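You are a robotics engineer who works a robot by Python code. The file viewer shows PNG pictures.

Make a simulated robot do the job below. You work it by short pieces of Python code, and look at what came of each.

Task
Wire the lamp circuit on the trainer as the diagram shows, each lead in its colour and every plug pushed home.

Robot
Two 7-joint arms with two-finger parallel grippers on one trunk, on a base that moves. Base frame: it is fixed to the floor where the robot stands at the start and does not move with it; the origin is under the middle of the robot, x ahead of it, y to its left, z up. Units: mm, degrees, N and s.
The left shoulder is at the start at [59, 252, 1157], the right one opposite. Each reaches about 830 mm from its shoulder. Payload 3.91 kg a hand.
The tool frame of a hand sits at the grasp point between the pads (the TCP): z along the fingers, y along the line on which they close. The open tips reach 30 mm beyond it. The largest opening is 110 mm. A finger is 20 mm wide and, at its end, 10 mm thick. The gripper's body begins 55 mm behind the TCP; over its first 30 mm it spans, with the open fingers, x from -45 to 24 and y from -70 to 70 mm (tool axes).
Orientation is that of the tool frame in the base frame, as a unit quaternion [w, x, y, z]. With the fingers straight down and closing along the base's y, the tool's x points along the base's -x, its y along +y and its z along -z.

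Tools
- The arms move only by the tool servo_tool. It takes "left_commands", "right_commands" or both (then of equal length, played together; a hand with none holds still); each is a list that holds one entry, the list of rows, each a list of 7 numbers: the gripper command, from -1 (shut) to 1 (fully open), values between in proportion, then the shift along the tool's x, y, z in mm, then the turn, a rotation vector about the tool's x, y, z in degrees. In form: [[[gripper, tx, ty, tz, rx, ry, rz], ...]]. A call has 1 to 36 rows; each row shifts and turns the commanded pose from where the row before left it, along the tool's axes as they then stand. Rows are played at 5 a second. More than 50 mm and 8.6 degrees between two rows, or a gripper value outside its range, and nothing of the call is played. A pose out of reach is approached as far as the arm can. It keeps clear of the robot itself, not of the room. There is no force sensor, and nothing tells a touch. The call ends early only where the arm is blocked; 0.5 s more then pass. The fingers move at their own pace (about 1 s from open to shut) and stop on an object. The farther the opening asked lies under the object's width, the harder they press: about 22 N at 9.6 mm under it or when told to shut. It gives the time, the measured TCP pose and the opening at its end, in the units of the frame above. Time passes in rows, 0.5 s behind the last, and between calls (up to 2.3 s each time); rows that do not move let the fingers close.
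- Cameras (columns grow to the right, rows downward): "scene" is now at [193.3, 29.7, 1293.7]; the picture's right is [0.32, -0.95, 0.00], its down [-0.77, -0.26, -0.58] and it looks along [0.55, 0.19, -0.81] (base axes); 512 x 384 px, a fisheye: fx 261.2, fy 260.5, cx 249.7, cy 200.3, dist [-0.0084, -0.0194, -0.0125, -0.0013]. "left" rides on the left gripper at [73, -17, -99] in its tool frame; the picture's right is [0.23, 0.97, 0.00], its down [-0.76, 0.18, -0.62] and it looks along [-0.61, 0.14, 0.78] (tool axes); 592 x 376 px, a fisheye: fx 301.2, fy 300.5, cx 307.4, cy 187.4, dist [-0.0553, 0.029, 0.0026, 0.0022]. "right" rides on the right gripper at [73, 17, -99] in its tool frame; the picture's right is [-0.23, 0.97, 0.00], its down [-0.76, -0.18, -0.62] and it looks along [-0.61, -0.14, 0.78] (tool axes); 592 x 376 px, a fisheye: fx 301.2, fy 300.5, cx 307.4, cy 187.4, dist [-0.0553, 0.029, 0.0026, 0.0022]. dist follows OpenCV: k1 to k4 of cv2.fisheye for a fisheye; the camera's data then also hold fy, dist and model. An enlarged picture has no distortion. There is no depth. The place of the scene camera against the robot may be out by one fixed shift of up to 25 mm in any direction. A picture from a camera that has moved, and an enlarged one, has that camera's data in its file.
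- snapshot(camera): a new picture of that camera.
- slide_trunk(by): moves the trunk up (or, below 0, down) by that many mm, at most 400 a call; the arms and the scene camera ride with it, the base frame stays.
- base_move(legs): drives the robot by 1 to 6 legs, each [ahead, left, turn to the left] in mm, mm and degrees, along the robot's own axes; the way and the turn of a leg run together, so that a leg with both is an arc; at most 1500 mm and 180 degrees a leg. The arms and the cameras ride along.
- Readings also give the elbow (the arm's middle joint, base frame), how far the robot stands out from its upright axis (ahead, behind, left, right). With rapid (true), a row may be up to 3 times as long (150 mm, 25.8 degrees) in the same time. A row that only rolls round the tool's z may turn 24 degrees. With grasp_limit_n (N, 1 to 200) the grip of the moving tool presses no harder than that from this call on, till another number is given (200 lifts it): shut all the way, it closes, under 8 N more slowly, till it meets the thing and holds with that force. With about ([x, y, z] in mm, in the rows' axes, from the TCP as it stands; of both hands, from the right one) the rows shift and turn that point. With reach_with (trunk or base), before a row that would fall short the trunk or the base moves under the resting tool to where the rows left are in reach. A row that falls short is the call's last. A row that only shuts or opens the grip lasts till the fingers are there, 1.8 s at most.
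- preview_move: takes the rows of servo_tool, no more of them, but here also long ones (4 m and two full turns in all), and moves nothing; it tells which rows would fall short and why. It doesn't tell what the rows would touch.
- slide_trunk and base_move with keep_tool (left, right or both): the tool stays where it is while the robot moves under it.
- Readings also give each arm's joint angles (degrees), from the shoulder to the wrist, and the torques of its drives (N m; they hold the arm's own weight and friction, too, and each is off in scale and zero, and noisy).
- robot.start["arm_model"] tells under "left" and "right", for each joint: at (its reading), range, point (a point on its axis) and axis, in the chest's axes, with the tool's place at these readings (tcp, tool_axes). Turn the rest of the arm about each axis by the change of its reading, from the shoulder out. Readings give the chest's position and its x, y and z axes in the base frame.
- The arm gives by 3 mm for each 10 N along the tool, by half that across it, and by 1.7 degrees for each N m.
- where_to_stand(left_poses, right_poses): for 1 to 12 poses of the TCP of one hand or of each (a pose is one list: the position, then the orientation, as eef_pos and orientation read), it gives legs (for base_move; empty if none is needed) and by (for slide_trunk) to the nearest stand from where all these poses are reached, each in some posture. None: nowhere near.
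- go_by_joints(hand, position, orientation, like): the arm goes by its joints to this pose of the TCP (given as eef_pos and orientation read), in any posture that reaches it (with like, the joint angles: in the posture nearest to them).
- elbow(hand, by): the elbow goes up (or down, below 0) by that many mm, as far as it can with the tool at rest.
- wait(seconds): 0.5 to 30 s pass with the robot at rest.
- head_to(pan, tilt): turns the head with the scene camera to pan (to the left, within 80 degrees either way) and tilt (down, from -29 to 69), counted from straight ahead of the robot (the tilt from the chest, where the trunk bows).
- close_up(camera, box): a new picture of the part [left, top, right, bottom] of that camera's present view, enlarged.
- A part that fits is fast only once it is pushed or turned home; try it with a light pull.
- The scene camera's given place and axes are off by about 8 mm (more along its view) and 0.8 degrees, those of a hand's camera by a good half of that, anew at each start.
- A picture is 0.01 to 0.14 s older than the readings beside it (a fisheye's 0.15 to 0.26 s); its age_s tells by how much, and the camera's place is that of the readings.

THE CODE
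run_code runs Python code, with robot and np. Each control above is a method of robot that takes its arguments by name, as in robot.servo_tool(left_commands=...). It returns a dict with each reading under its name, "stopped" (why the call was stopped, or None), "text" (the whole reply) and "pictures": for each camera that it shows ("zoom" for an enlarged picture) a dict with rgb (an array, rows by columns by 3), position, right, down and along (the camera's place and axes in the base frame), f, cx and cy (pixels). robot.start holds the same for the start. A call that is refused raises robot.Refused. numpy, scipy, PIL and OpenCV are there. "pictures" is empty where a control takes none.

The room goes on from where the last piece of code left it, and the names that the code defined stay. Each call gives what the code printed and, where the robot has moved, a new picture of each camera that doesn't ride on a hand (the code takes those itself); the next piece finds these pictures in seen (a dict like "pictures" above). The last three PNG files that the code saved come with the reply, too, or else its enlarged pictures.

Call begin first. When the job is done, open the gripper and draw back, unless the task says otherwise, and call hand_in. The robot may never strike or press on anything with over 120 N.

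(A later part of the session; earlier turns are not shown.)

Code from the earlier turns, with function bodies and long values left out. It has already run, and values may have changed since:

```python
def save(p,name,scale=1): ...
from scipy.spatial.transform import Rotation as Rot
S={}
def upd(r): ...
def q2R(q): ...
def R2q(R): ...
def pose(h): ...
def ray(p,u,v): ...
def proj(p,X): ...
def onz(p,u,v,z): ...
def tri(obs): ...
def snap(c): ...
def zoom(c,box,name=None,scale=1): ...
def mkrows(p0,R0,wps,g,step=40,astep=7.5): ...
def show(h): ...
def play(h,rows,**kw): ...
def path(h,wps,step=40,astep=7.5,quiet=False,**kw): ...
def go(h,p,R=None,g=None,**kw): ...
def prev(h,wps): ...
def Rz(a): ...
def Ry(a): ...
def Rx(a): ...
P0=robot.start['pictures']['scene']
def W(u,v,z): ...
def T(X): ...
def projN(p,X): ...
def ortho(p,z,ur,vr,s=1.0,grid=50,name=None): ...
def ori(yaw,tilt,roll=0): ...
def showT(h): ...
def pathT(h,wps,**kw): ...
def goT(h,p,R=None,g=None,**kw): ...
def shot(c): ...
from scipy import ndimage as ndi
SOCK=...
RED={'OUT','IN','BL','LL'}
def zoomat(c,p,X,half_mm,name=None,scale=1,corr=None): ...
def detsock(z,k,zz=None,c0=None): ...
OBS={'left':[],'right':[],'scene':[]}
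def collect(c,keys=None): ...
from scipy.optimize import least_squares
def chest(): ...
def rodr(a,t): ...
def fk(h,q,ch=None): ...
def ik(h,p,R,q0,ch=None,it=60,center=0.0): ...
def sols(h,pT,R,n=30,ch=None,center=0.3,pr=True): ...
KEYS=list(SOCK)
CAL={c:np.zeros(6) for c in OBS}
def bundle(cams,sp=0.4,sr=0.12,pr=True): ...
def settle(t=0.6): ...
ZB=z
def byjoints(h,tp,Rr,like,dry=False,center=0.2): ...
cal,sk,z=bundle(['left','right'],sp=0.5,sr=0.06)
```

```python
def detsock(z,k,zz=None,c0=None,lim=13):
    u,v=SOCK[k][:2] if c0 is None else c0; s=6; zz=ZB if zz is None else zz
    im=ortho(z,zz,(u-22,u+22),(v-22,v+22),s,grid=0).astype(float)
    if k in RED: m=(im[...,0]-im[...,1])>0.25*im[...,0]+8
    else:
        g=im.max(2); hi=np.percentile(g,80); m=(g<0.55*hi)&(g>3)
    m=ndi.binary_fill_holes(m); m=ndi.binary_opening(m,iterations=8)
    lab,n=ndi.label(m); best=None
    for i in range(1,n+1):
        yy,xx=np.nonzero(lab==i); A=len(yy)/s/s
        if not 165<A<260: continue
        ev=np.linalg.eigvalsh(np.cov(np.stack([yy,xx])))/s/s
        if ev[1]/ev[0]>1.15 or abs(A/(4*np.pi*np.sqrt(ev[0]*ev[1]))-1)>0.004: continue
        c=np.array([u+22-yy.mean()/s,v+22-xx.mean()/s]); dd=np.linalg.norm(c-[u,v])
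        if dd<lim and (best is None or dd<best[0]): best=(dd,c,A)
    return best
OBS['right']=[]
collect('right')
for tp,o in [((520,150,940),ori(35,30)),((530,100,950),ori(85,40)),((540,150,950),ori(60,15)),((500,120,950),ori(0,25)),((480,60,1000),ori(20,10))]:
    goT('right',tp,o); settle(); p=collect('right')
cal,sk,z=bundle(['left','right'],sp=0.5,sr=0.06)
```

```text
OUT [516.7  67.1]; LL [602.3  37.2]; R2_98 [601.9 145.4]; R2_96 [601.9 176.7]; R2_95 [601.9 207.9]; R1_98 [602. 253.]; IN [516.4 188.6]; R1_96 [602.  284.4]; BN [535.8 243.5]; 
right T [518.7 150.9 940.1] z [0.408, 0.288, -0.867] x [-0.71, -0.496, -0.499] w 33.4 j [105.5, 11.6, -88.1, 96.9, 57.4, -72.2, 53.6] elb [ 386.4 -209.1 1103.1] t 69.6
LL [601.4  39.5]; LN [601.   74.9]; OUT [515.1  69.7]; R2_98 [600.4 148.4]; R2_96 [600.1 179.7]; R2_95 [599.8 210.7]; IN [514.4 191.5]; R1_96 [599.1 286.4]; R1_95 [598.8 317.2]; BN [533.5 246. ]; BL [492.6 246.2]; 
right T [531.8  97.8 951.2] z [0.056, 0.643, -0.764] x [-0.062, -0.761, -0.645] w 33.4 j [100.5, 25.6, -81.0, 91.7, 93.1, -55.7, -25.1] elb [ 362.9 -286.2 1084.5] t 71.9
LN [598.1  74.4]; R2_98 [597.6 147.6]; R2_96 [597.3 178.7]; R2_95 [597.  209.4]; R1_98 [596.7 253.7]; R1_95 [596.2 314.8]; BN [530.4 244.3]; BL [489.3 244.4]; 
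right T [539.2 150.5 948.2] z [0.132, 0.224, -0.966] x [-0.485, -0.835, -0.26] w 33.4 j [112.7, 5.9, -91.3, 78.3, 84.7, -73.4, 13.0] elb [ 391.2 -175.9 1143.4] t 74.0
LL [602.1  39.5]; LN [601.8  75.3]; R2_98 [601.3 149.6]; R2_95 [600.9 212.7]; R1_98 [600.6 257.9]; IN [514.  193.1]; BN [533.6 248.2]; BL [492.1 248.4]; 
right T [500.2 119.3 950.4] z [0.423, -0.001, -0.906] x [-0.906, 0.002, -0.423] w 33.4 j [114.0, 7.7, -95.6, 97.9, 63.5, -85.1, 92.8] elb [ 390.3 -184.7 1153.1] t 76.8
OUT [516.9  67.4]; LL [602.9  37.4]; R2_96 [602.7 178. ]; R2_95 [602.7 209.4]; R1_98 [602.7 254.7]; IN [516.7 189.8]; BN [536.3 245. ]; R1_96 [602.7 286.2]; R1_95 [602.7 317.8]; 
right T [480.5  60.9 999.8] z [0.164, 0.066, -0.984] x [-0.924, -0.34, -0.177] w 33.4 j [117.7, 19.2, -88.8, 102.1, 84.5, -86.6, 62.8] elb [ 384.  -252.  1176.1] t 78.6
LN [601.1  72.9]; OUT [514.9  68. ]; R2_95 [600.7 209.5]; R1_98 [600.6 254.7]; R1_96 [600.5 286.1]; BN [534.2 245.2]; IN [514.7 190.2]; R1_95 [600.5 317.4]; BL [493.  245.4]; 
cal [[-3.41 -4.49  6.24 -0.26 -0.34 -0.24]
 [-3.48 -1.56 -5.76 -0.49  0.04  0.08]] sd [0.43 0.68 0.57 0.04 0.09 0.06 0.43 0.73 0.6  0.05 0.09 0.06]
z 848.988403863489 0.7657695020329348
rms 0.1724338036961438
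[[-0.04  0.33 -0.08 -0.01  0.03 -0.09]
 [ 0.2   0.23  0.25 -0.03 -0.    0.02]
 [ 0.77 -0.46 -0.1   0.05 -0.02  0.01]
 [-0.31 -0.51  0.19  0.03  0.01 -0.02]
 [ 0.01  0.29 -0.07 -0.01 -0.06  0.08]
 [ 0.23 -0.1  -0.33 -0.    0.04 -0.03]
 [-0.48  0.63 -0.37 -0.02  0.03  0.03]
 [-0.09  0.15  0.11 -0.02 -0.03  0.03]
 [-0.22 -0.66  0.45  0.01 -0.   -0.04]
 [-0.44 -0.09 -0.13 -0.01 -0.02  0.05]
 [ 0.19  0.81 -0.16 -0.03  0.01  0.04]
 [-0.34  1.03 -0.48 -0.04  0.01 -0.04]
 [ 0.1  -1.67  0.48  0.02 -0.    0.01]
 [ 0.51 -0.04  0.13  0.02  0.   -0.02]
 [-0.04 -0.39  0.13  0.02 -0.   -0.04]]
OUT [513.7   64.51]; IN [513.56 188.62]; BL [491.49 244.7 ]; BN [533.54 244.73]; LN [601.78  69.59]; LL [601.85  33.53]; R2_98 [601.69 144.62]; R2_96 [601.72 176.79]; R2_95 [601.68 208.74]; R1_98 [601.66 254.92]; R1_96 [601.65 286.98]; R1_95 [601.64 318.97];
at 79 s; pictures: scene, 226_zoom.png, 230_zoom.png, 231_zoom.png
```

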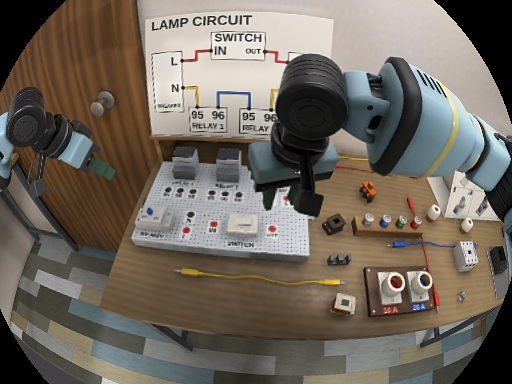

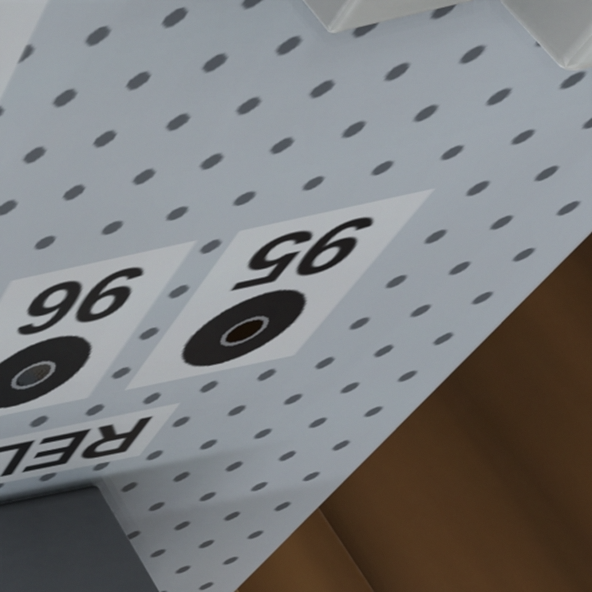

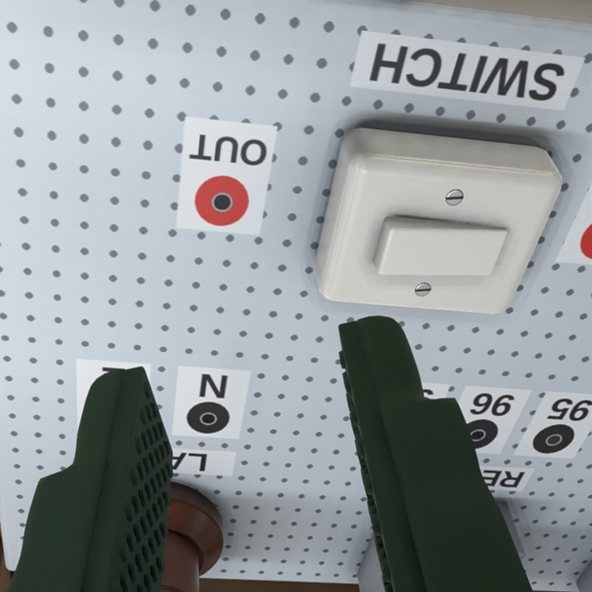

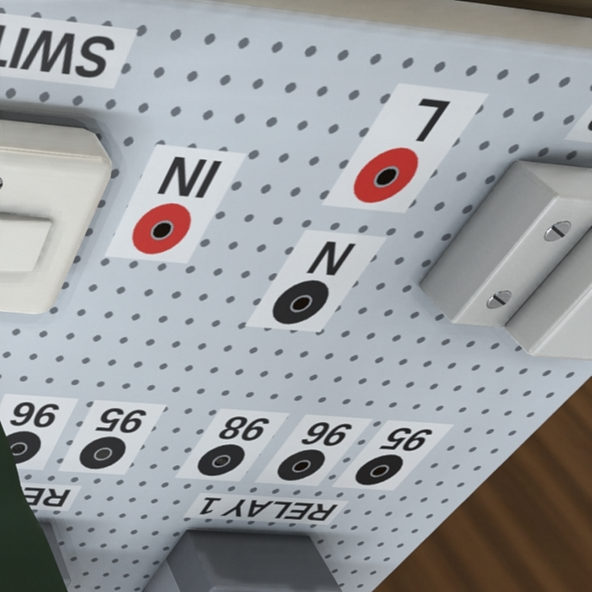

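```python
for k,v in zip(KEYS,sk): SOCK[k]=list(v)
ZB=z; CAL['left']=cal[0]; CAL['right']=cal[1]
def pnp(o,sp=10,sr=1.0):
    def res(k):
        pos=o['pos']+o['R']@k[:3]; R=o['R']@Rot.from_rotvec(np.radians(k[3:])).as_matrix(); r=[]
        for key,dd in o['d'].items():
            X=R.T@(W(*SOCK[key],ZB)-pos); X/=np.linalg.norm(X); r+=list(np.cross(X,dd)/0.0003)
        return np.r_[r,k/[sp,sp,sp,sr,sr,sr]]
    s=least_squares(res,np.zeros(6),loss='soft_l1',f_scale=2); return s.x,s.fun[:-6].std()
CAL['scene'],e=pnp(OBS['scene'][-1]); print(CAL['scene'],e)
def corr(p,k):
    p=dict(p); R=np.stack([p['right'],p['down'],p['along']],1)
    p['position']=np.array(p['position'])+R@k[:3]; R=R@Rot.from_rotvec(np.radians(k[3:])).as_matrix()
    p['right'],p['down'],p['along']=R.T; return p
def csnap(c): return corr(snap(c),CAL[c])
def czoom(c,box,name=None,scale=1): return corr(zoom(c,box,name,scale),CAL[c])
def look(c,XT,half,name=None,scale=1.5,p=None):
    p=p or csnap(c); X=W(*XT); uv=projN(p,X)[0]; h=max(8,half*p['f']/np.linalg.norm(X-p['position']))
    H,Wd=p['rgb'].shape[:2]
    z=czoom(c,[max(0,uv[0]-h),max(0,uv[1]-h),min(Wd,uv[0]+h),min(H,uv[1]+h)],name,scale); z['s']=scale; z['cam']=c; return z
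def px(z,u,v):
    s=z.get('s',1); return (z,(u+.5)/s-.5,(v+.5)/s-.5)
def triT(*obs):
    X,e=tri([px(*o) for o in obs]); return T(X),e
def onzT(z,u,v,zz): return T(onz(*px(z,u,v),zz))
goT('right',(400,-50,930),ori(0,0)); settle()
A=look('right',(412,-60,820),40,'a.png')
B=look('scene',(412,-60,820),40,'b.png')
goT('right',(420,30,930),ori(20,-10)); settle()
C=look('right',(412,-60,820),40,'c.png')
```

```text
[-2.2 -0.4 -0.5  0.3  0.5 -0.6] 0.10130107498987033
right T [401.9 -50.  928.8] z [-0.001, -0.004, -1.0] x [-1.0, -0.001, 0.001] w 33.4 j [111.4, 37.8, -93.2, 121.6, 84.9, -87.1, 83.9] elb [ 340.4 -351.4 1138.4] t 80.5
right T [417.1  28.  929.9] z [-0.162, -0.058, -0.985] x [-0.924, -0.341, 0.172] w 33.4 j [111.1, 20.6, -92.5, 103.1, 94.6, -91.5, 62.3] elb [ 381.9 -260.9 1134.6] t 82.2
at 83 s; pictures: scene, a.png, b.png, c.png
```

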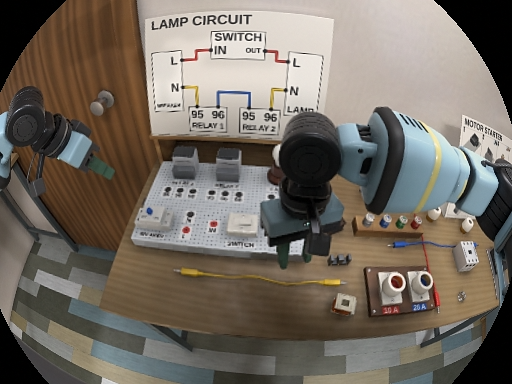

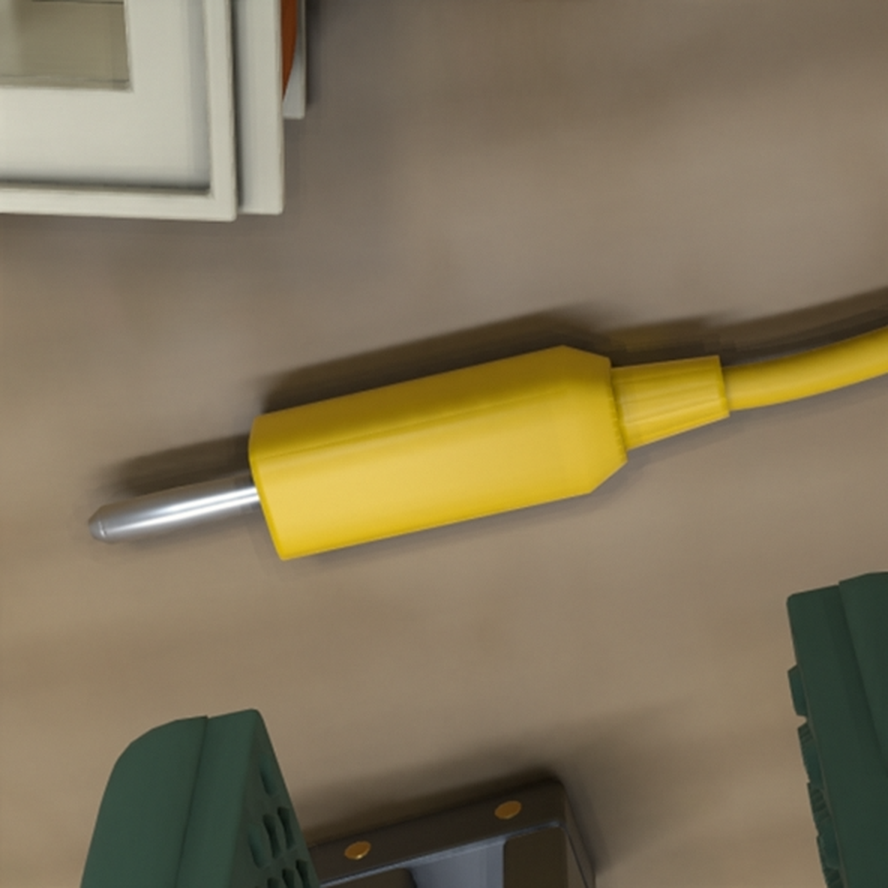

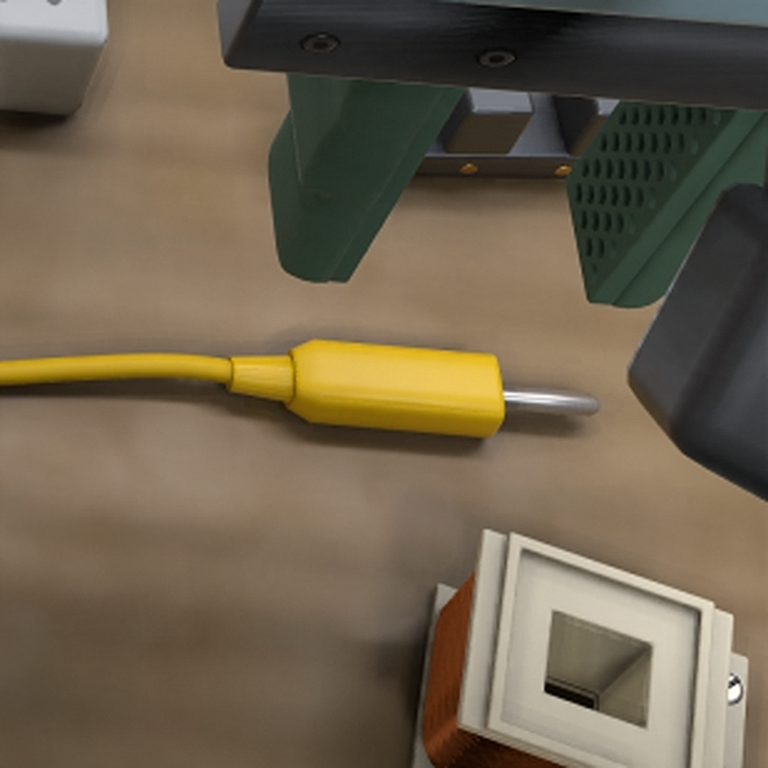

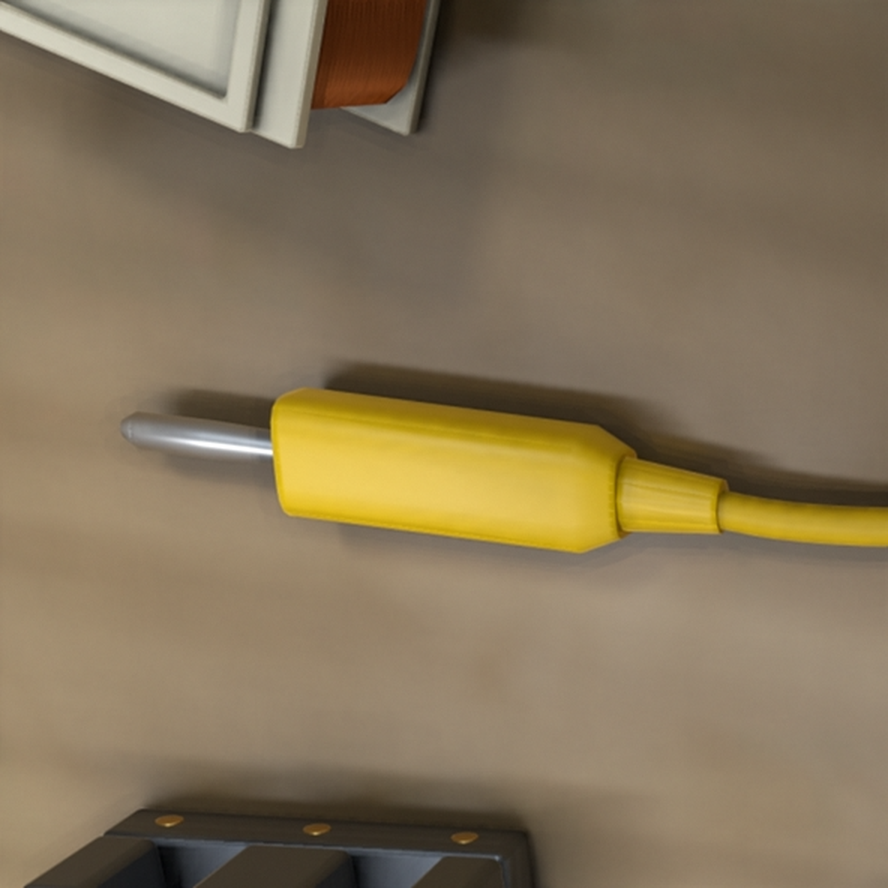

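```python
tip=triT((A,89,526),(B,600,404),(C,121,428)); print('tip',tip)
rel=triT((A,724,387),(B,231,374),(C,723,506)); print('relief end',rel)
zz=(tip[0][2]+rel[0][2])/2
im=ortho(A,zz,(380,440),(-110,-10),10,grid=10,name='o.png')
print(triT((A,357,851),(B,563,170),(C,169,821)))
goT('right',(450,-150,1020),ori(30,30)); settle()
pr_=csnap('right'); save(pr_,'r.png',1.6)
D=look('scene',(670,150,890),170,'d.png',2)
```

```text
tip (array([406.3, -94.9, 828.7]), [1.3, 0.9, 1.3])
relief end (array([405.6, -33.2, 830. ]), [0.8, 1.1, 1.2])
(array([428. , -74.9, 868.1]), [6.4, 5.5, 4.7])
right T [ 451.7 -149.2 1021.1] z [0.432, 0.257, -0.865] x [-0.748, -0.434, -0.503] w 33.4 j [115.8, 66.7, -85.4, 132.5, 76.0, -69.4, 38.4] elb [ 218.7 -464.9 1160.9] t 84.5
at 85 s; pictures: scene, o.png, r.png, d.png
```

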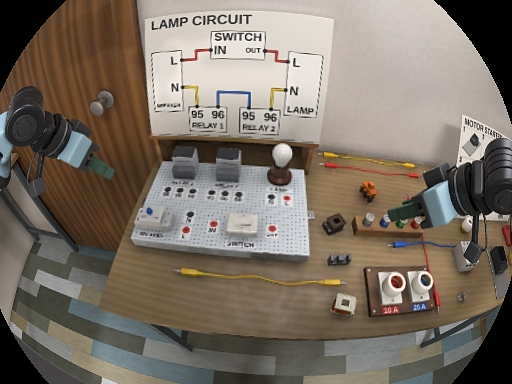

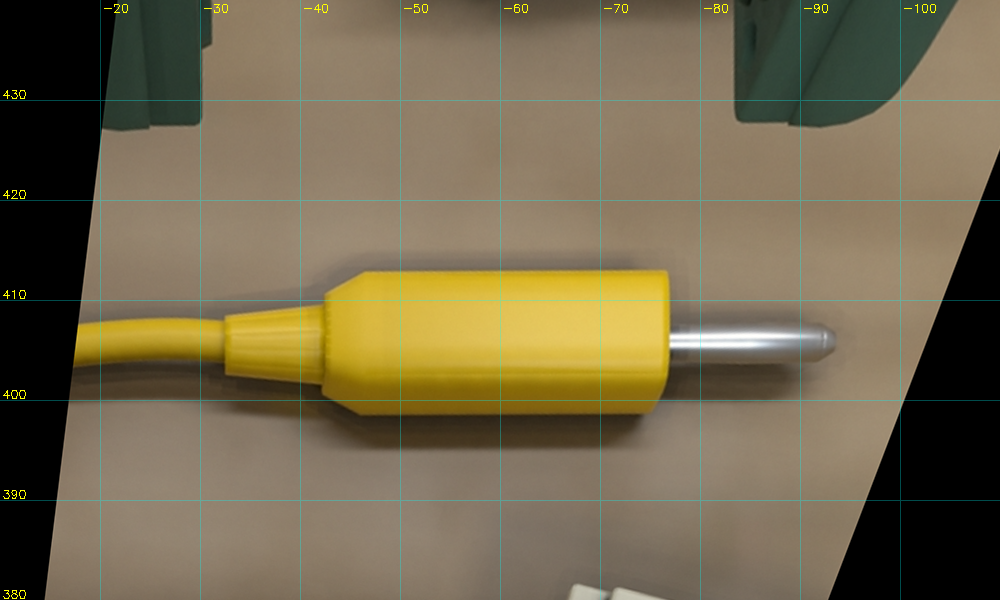

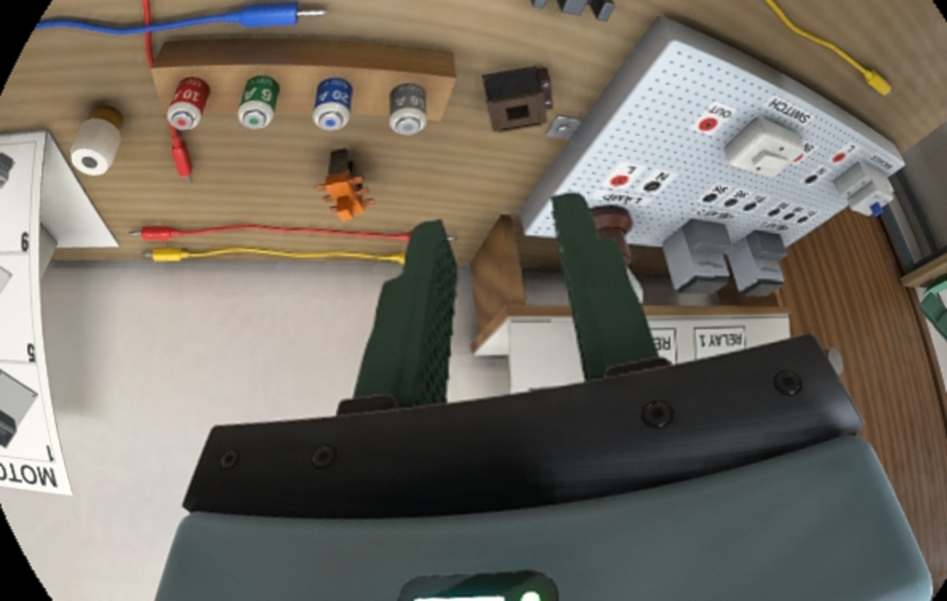

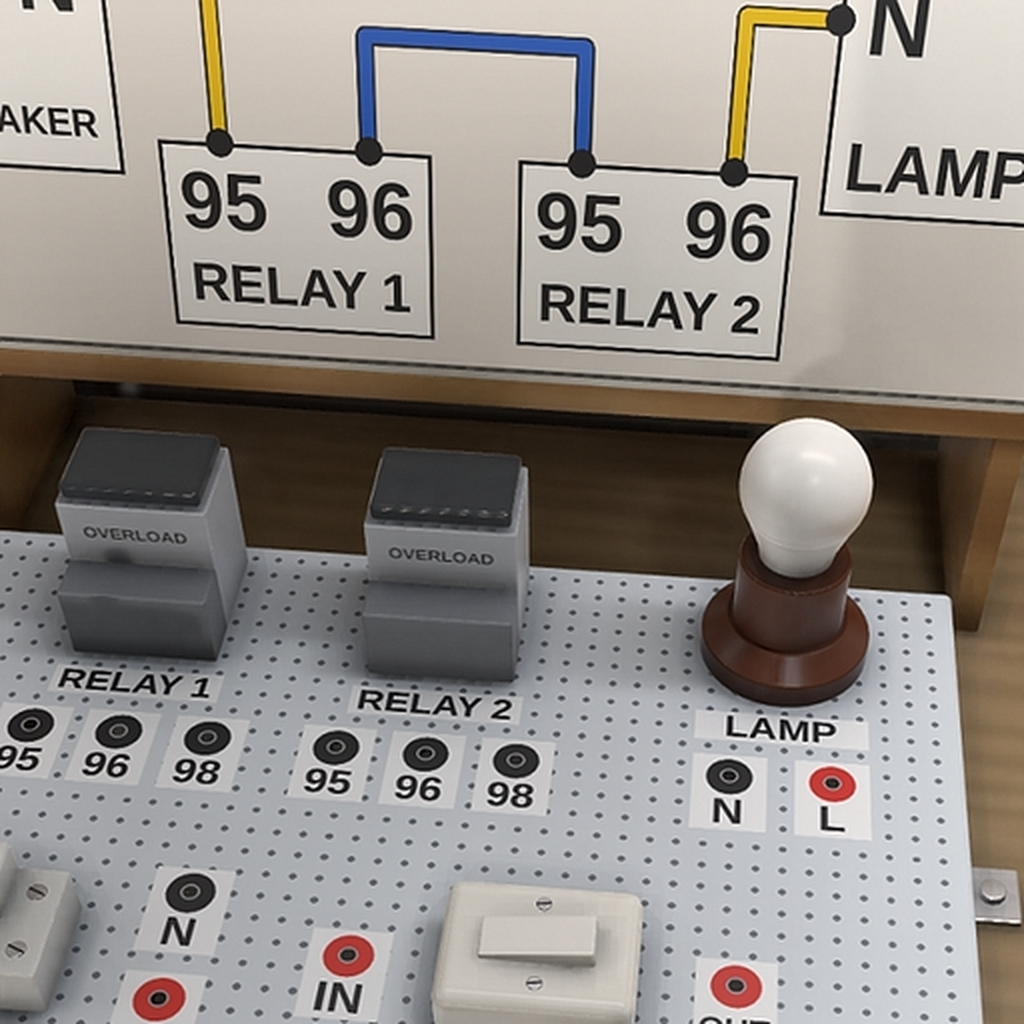

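```python
ps=csnap('scene')
print('bulb centre',triT((D,806,484),(P0,197,129.5)))
E=look('right',(750,-220,825),200,'a.png',2)
F=look('right',(500,-350,825),200,'b.png',2)
goT('right',(500,-330,1030),ori(0,0)); settle()
pr2=csnap('right'); ortho(pr2,827,(280,850),(-620,40),1.6,name='o.png');
```

```text
bulb centre (array([663. ,  52.4, 926.5]), [3.3, 3.3])
right T [ 499.2 -329.8 1029.4] z [-0.006, 0.001, -1.0] x [-1.0, 0.005, 0.006] w 33.4 j [122.6, 65.3, -88.4, 96.0, 94.2, -98.1, 31.3] elb [ 223.3 -460.4 1176.5] t 86.7
at 87 s; pictures: scene, a.png, b.png, o.png
```

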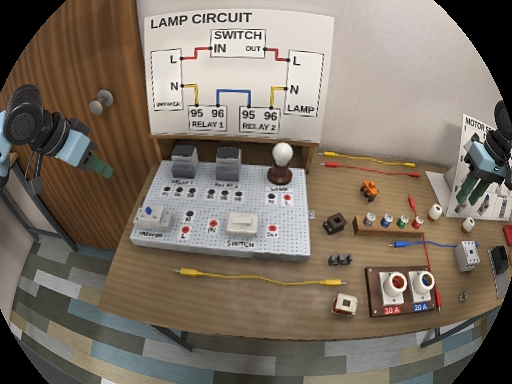

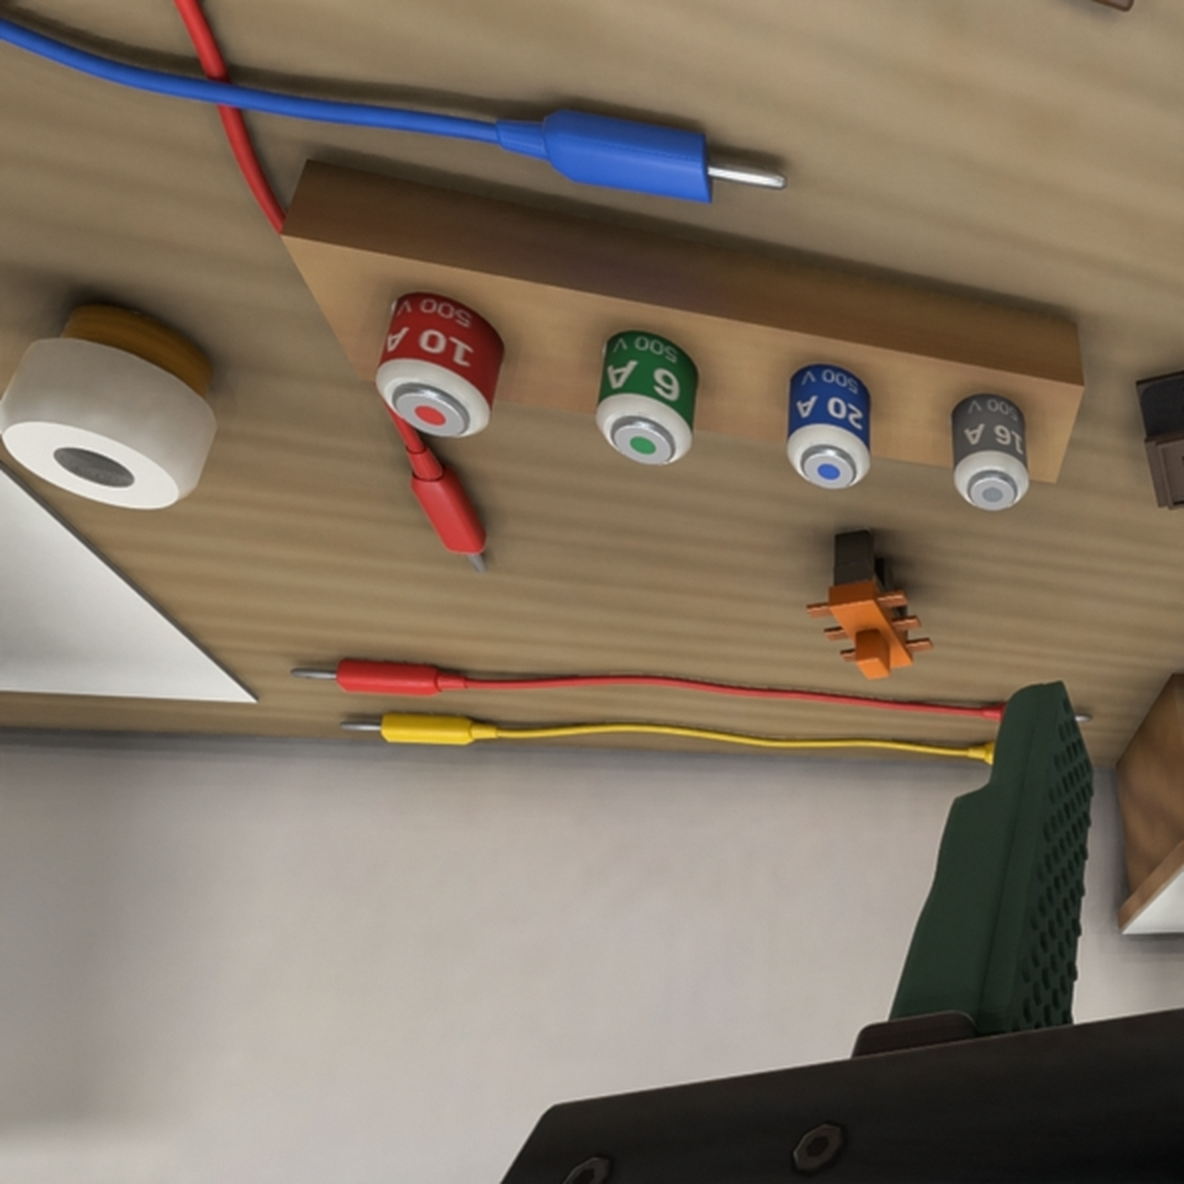

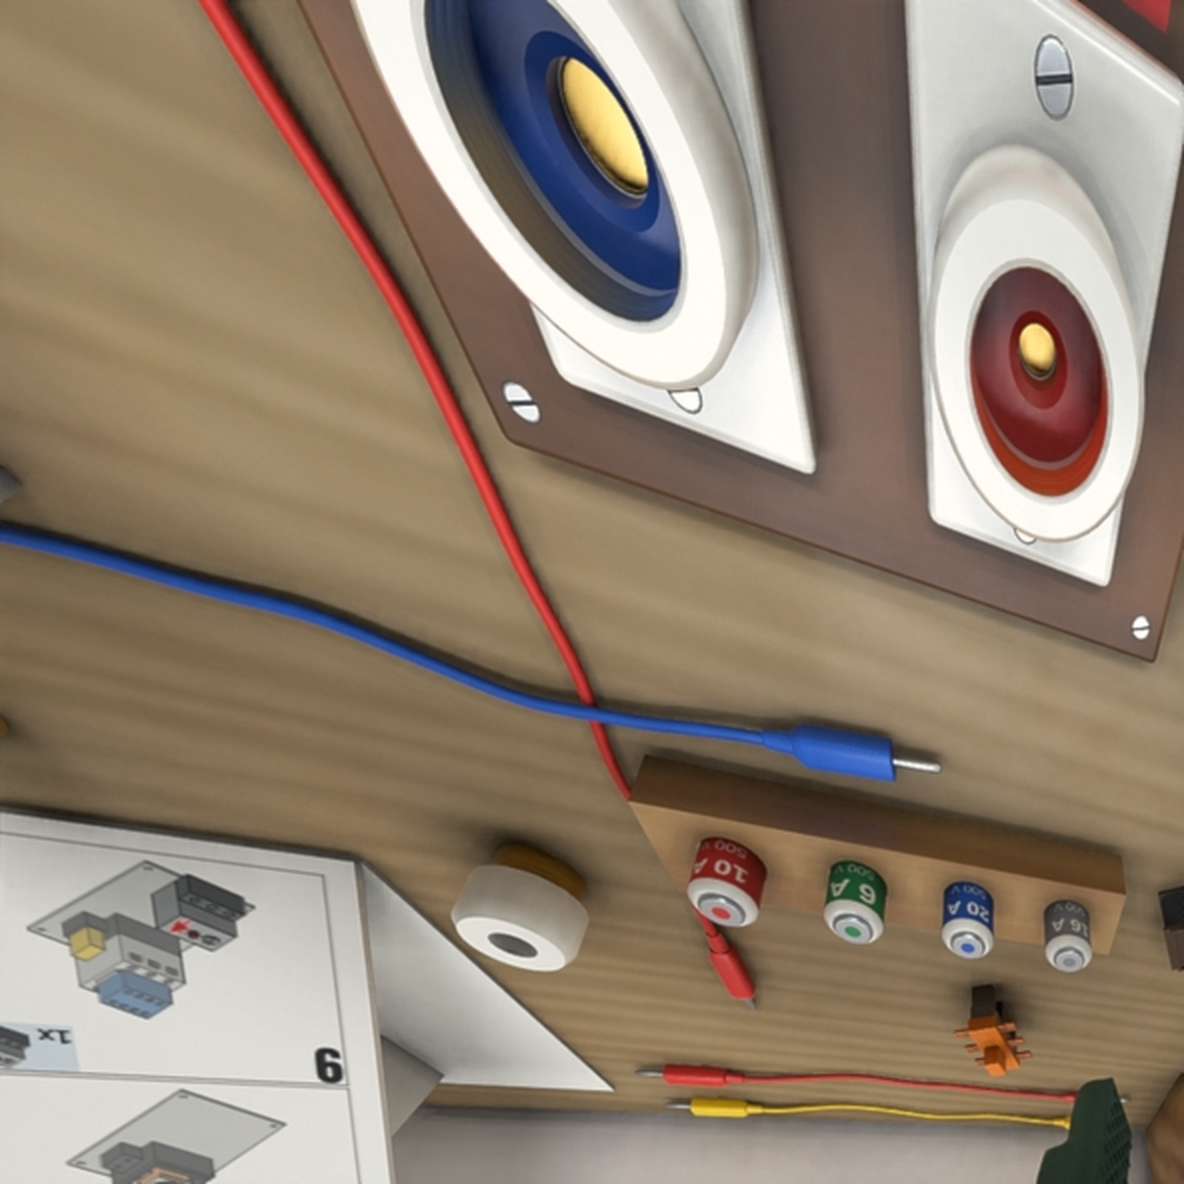

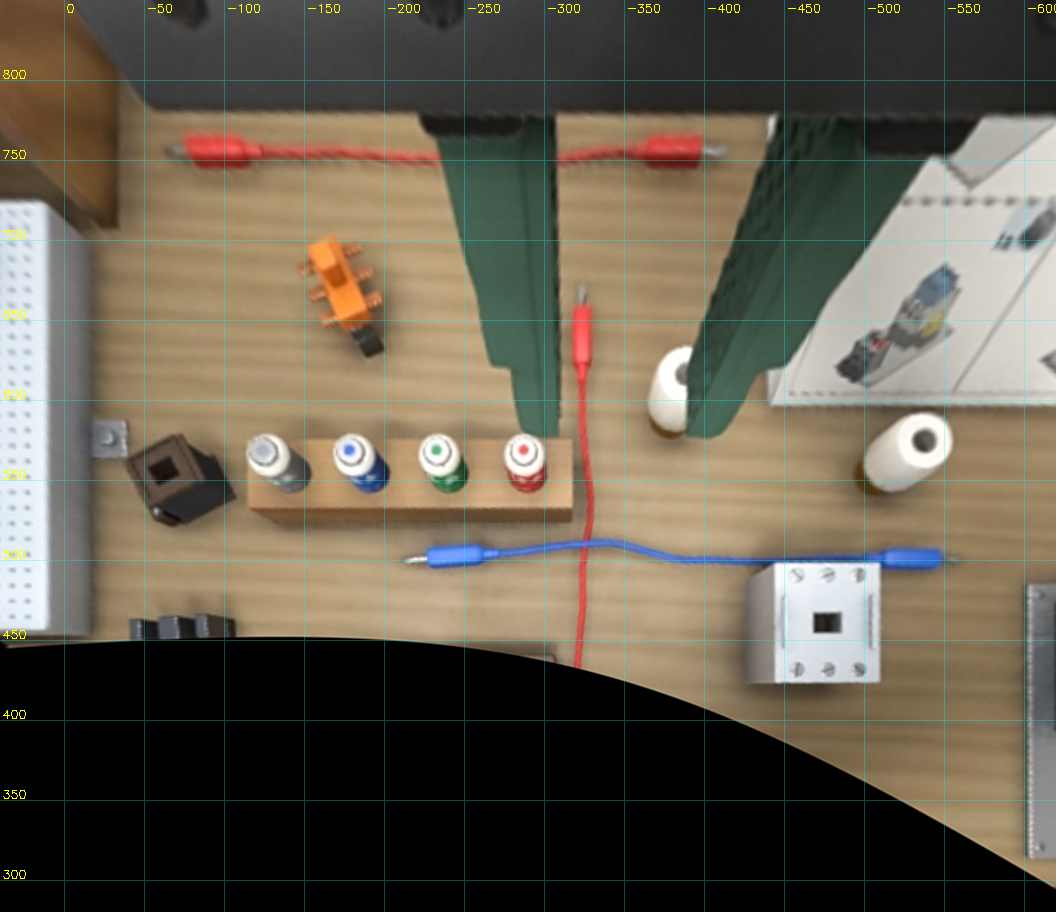

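```python
G1=look('right',(520,-230,830),80,'a.png',1.5)
G2=look('right',(760,-130,830),110,'b.png',1.5)
G3=look('right',(760,-380,830),110,'c.png',1.5)
```

```text
at 87 s; pictures: a.png, b.png, c.png
```

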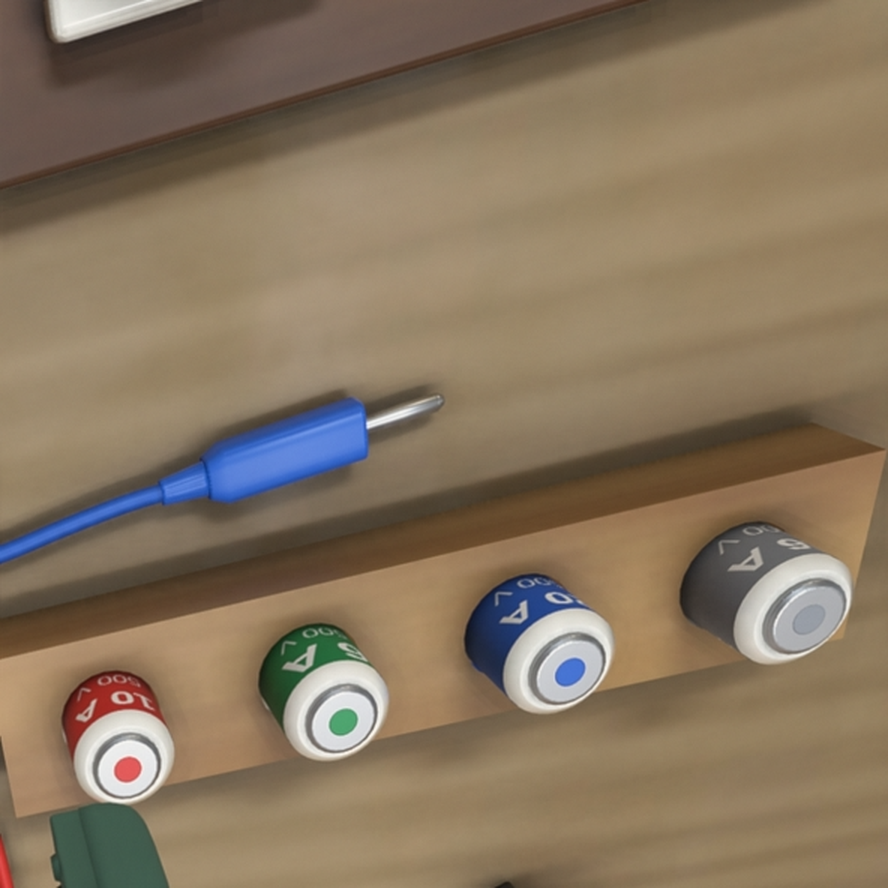

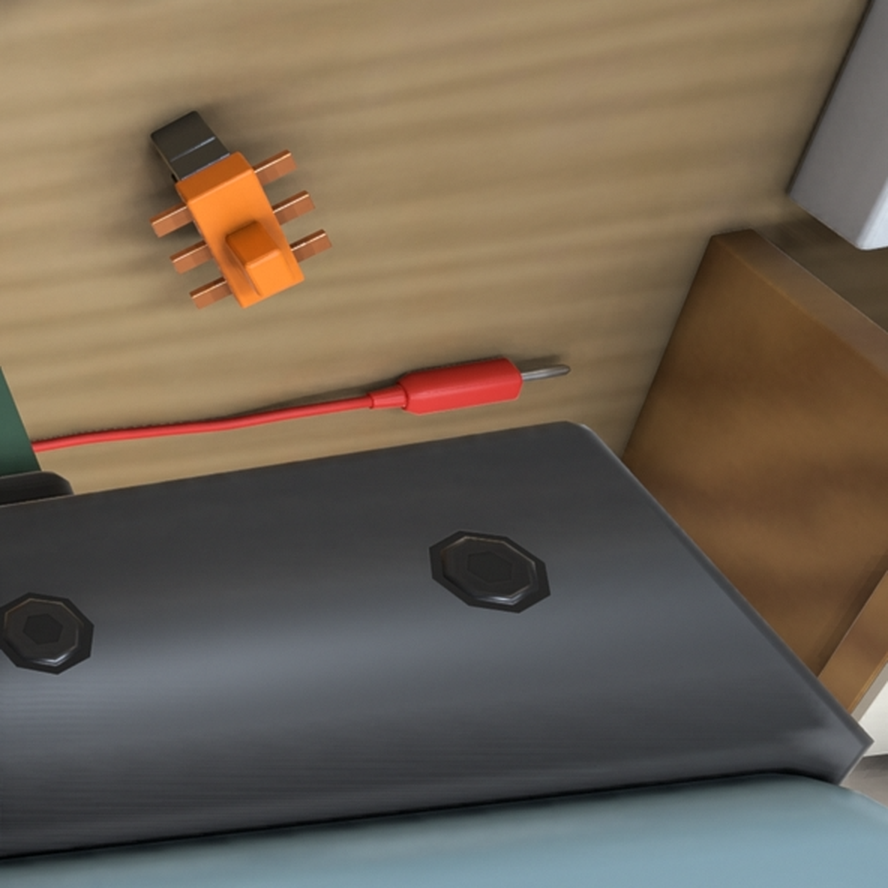

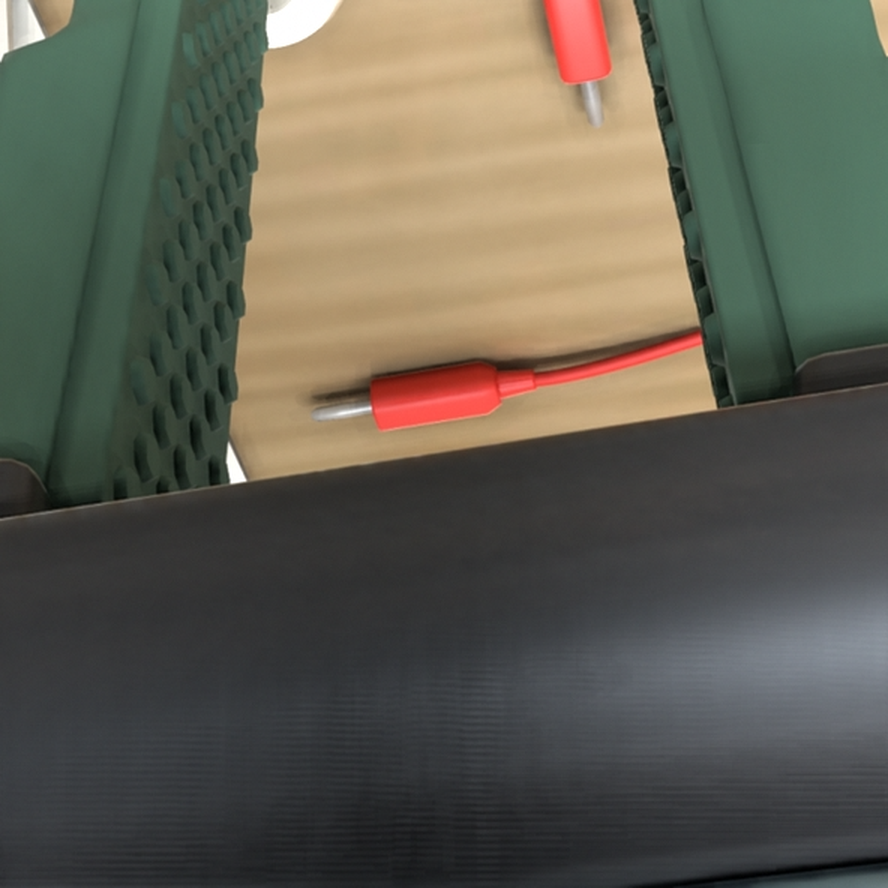

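```python
print('blue tip',triT((E,787,182),(G1,444,399)))
print('blue relief',triT((E,498,132),(G1,162,493)))
print('fuse10 top',triT((E,431,414),(G1,127,769)),'fuse16',triT((E,993,494),(G1,809,618)))
print('rack corner low',triT((E,1077,323),(G1,812,423)),'top',triT((E,1084,385),(G1,886,449)))
print('red back left tip',triT((E,1092,718),(G2,570,369)))
print('red back right tip',triT((E,292,673),(G3,311,414)))
print('red2 far tip',triT((E,484,571),(G3,597,127)))
print('orange top',triT((E,876,668),(G2,264,272)))
ZT=821
print('yellow back right tip',onzT(E,341,726,ZT+6),'relief',onzT(E,497,733,ZT+6),'left relief',onzT(E,970,752,ZT+6))
print('table back edge',onzT(E,100,731,ZT),onzT(E,700,750,ZT))
print('stand foot',onzT(G2,712,236,ZT),onzT(E,1118,765,ZT))
print('poster base corner',onzT(E,258,700,ZT),onzT(F,358,861,ZT))
```

```text
blue tip (array([ 500.5, -209.8,  827.1]), [0.0, 0.0])
blue relief (array([ 504.8, -271.4,  828. ]), [0.3, 0.3])
fuse10 top (array([ 546.5, -290.9,  874.8]), [0.1, 0.1]) fuse16 (array([ 545.4, -153.6,  876.1]), [0.0, 0.0])
rack corner low (array([ 525.9, -127.8,  821.5]), [0.1, 0.1]) top (array([ 525.6, -128.1,  848.2]), [0.2, 0.2])
red back left tip (array([755.1, -62.4, 828.2]), [0.4, 0.4])
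red back right tip (array([ 756.1, -414. ,  827.3]), [0.4, 0.4])
red2 far tip (array([ 675.6, -323.2,  825.4]), [0.1, 0.1])
orange top (array([ 656. , -182.7,  867.7]), [1.0, 1.0])
yellow back right tip [ 803.6 -415.4  827. ] relief [ 804.1 -354.2  827. ] left relief [ 803.4 -123.4  827. ]
table back edge [ 829.8 -514.7  821. ] [ 825.7 -267.2  821. ]
stand foot [714.3 -27.2 821. ] [824.3 -26.2 821. ]
poster base corner [ 793.2 -442.3  821. ] [ 603.3 -444.1  821. ]
at 87 s; pictures: none, as the robot has not moved
```

```python
ZT=821.2
def gw(w): return 2*w/110-1
pathT('right',[((450,-100,1020),ori(45,0),gw(26)),((406,-3,900),ori(90,0))]); settle()
A=look('right',(406,-20,825),50,'a.png')
ortho(A,824,(370,440),(-70,30),8,grid=10,name='o.png')
B=look('scene',T(pose('right')[0])+[0,0,20],110,'b.png',2)
```

```text
right T [405.8  -3.5 900.5] z [0.003, 0.002, -1.0] x [0.006, -1.0, -0.002] w 26.0 j [109.4, 29.3, -95.1, 116.5, 81.7, -85.1, -2.6] elb [ 361.7 -309.4 1122.2] t 90.3
at 91 s; pictures: scene, a.png, o.png, b.png
```

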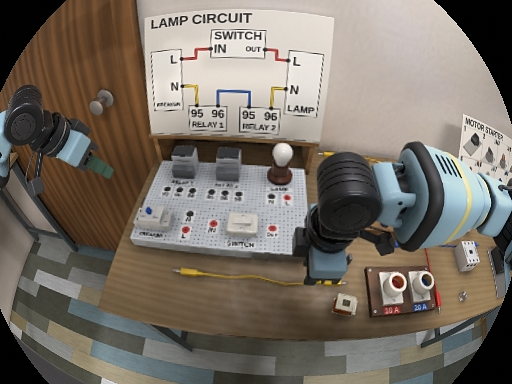

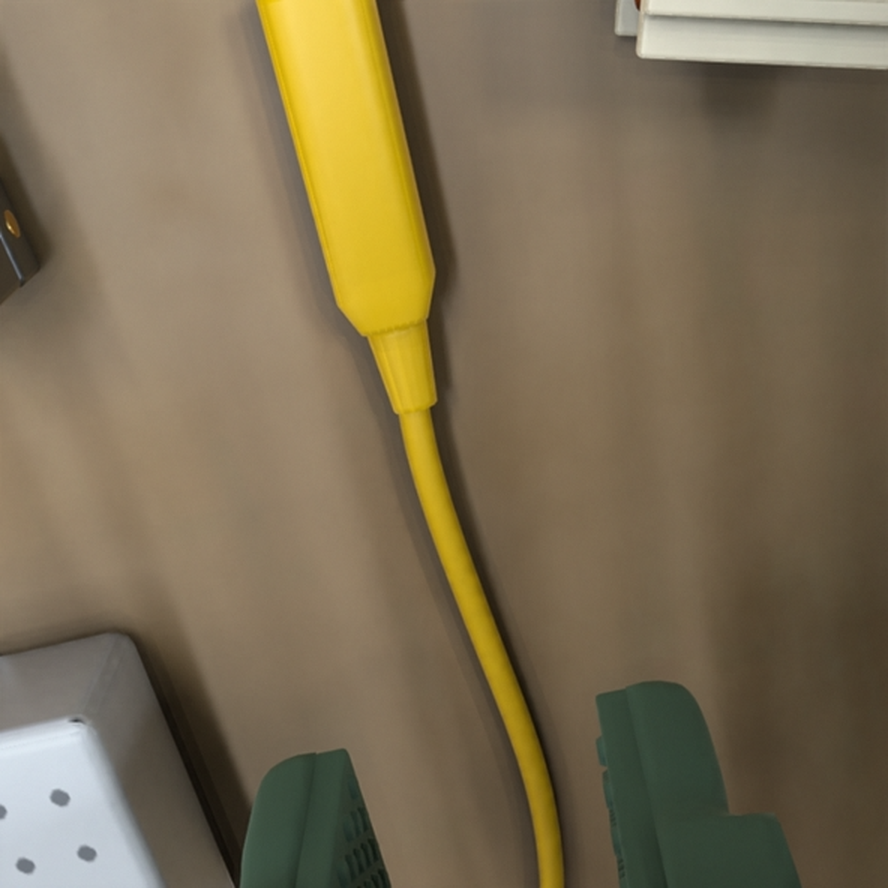

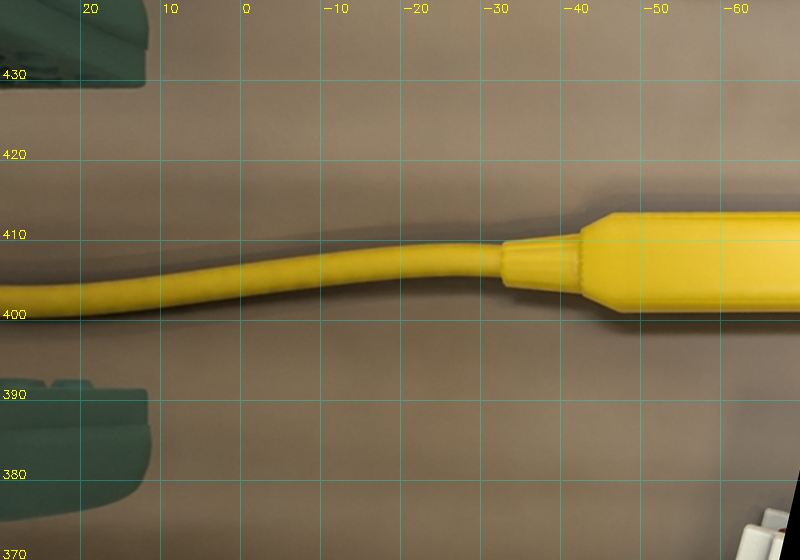

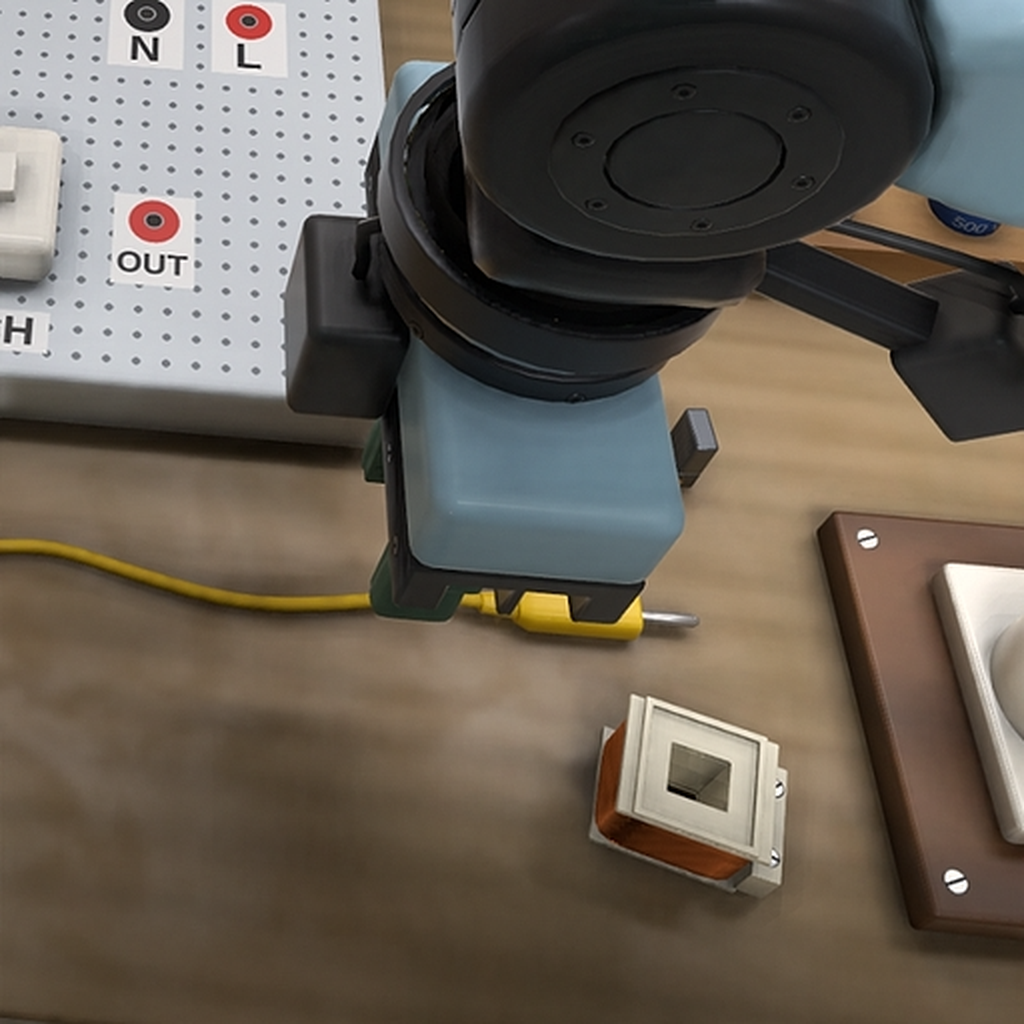

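```python
goT('right',(405.5,-5,860),ori(90,0),gw(20),step=20)
goT('right',(405.5,-5,852.3),ori(90,0),step=4); settle(); showT('right')
A=look('right',(406,-10,825),35,'a.png')
B=look('scene',(406,-10,830),50,'b.png',1.5)
print(S['right_joint torques'])
```

```text
right T [405.4  -5.3 858.9] z [0.005, 0.003, -1.0] x [0.002, -1.0, -0.003] w 20.1 j [105.3, 29.0, -97.7, 114.7, 76.6, -82.3, -3.1] elb [ 359.3 -307.4 1097. ] t 91.9
right T [406.2  -5.3 853.8] z [-0.007, 0.003, -1.0] x [-0.007, -1.0, -0.003] w 20.1 j [104.6, 28.9, -97.9, 113.8, 76.4, -81.9, -3.2] elb [ 357.4 -303.7 1092.2] t 92.6
right T [406.1  -5.2 853.8] z [-0.007, 0.003, -1.0] x [-0.007, -1.0, -0.003] w 20.1 j [104.5, 28.9, -97.9, 113.8, 76.4, -81.9, -3.2] elb [ 357.4 -303.7 1092.2] t 93.2
[16.35, 0.84, 5.59, 2.39, -0.13, 0.08, -0.23]
at 93 s; pictures: scene, a.png, b.png
```

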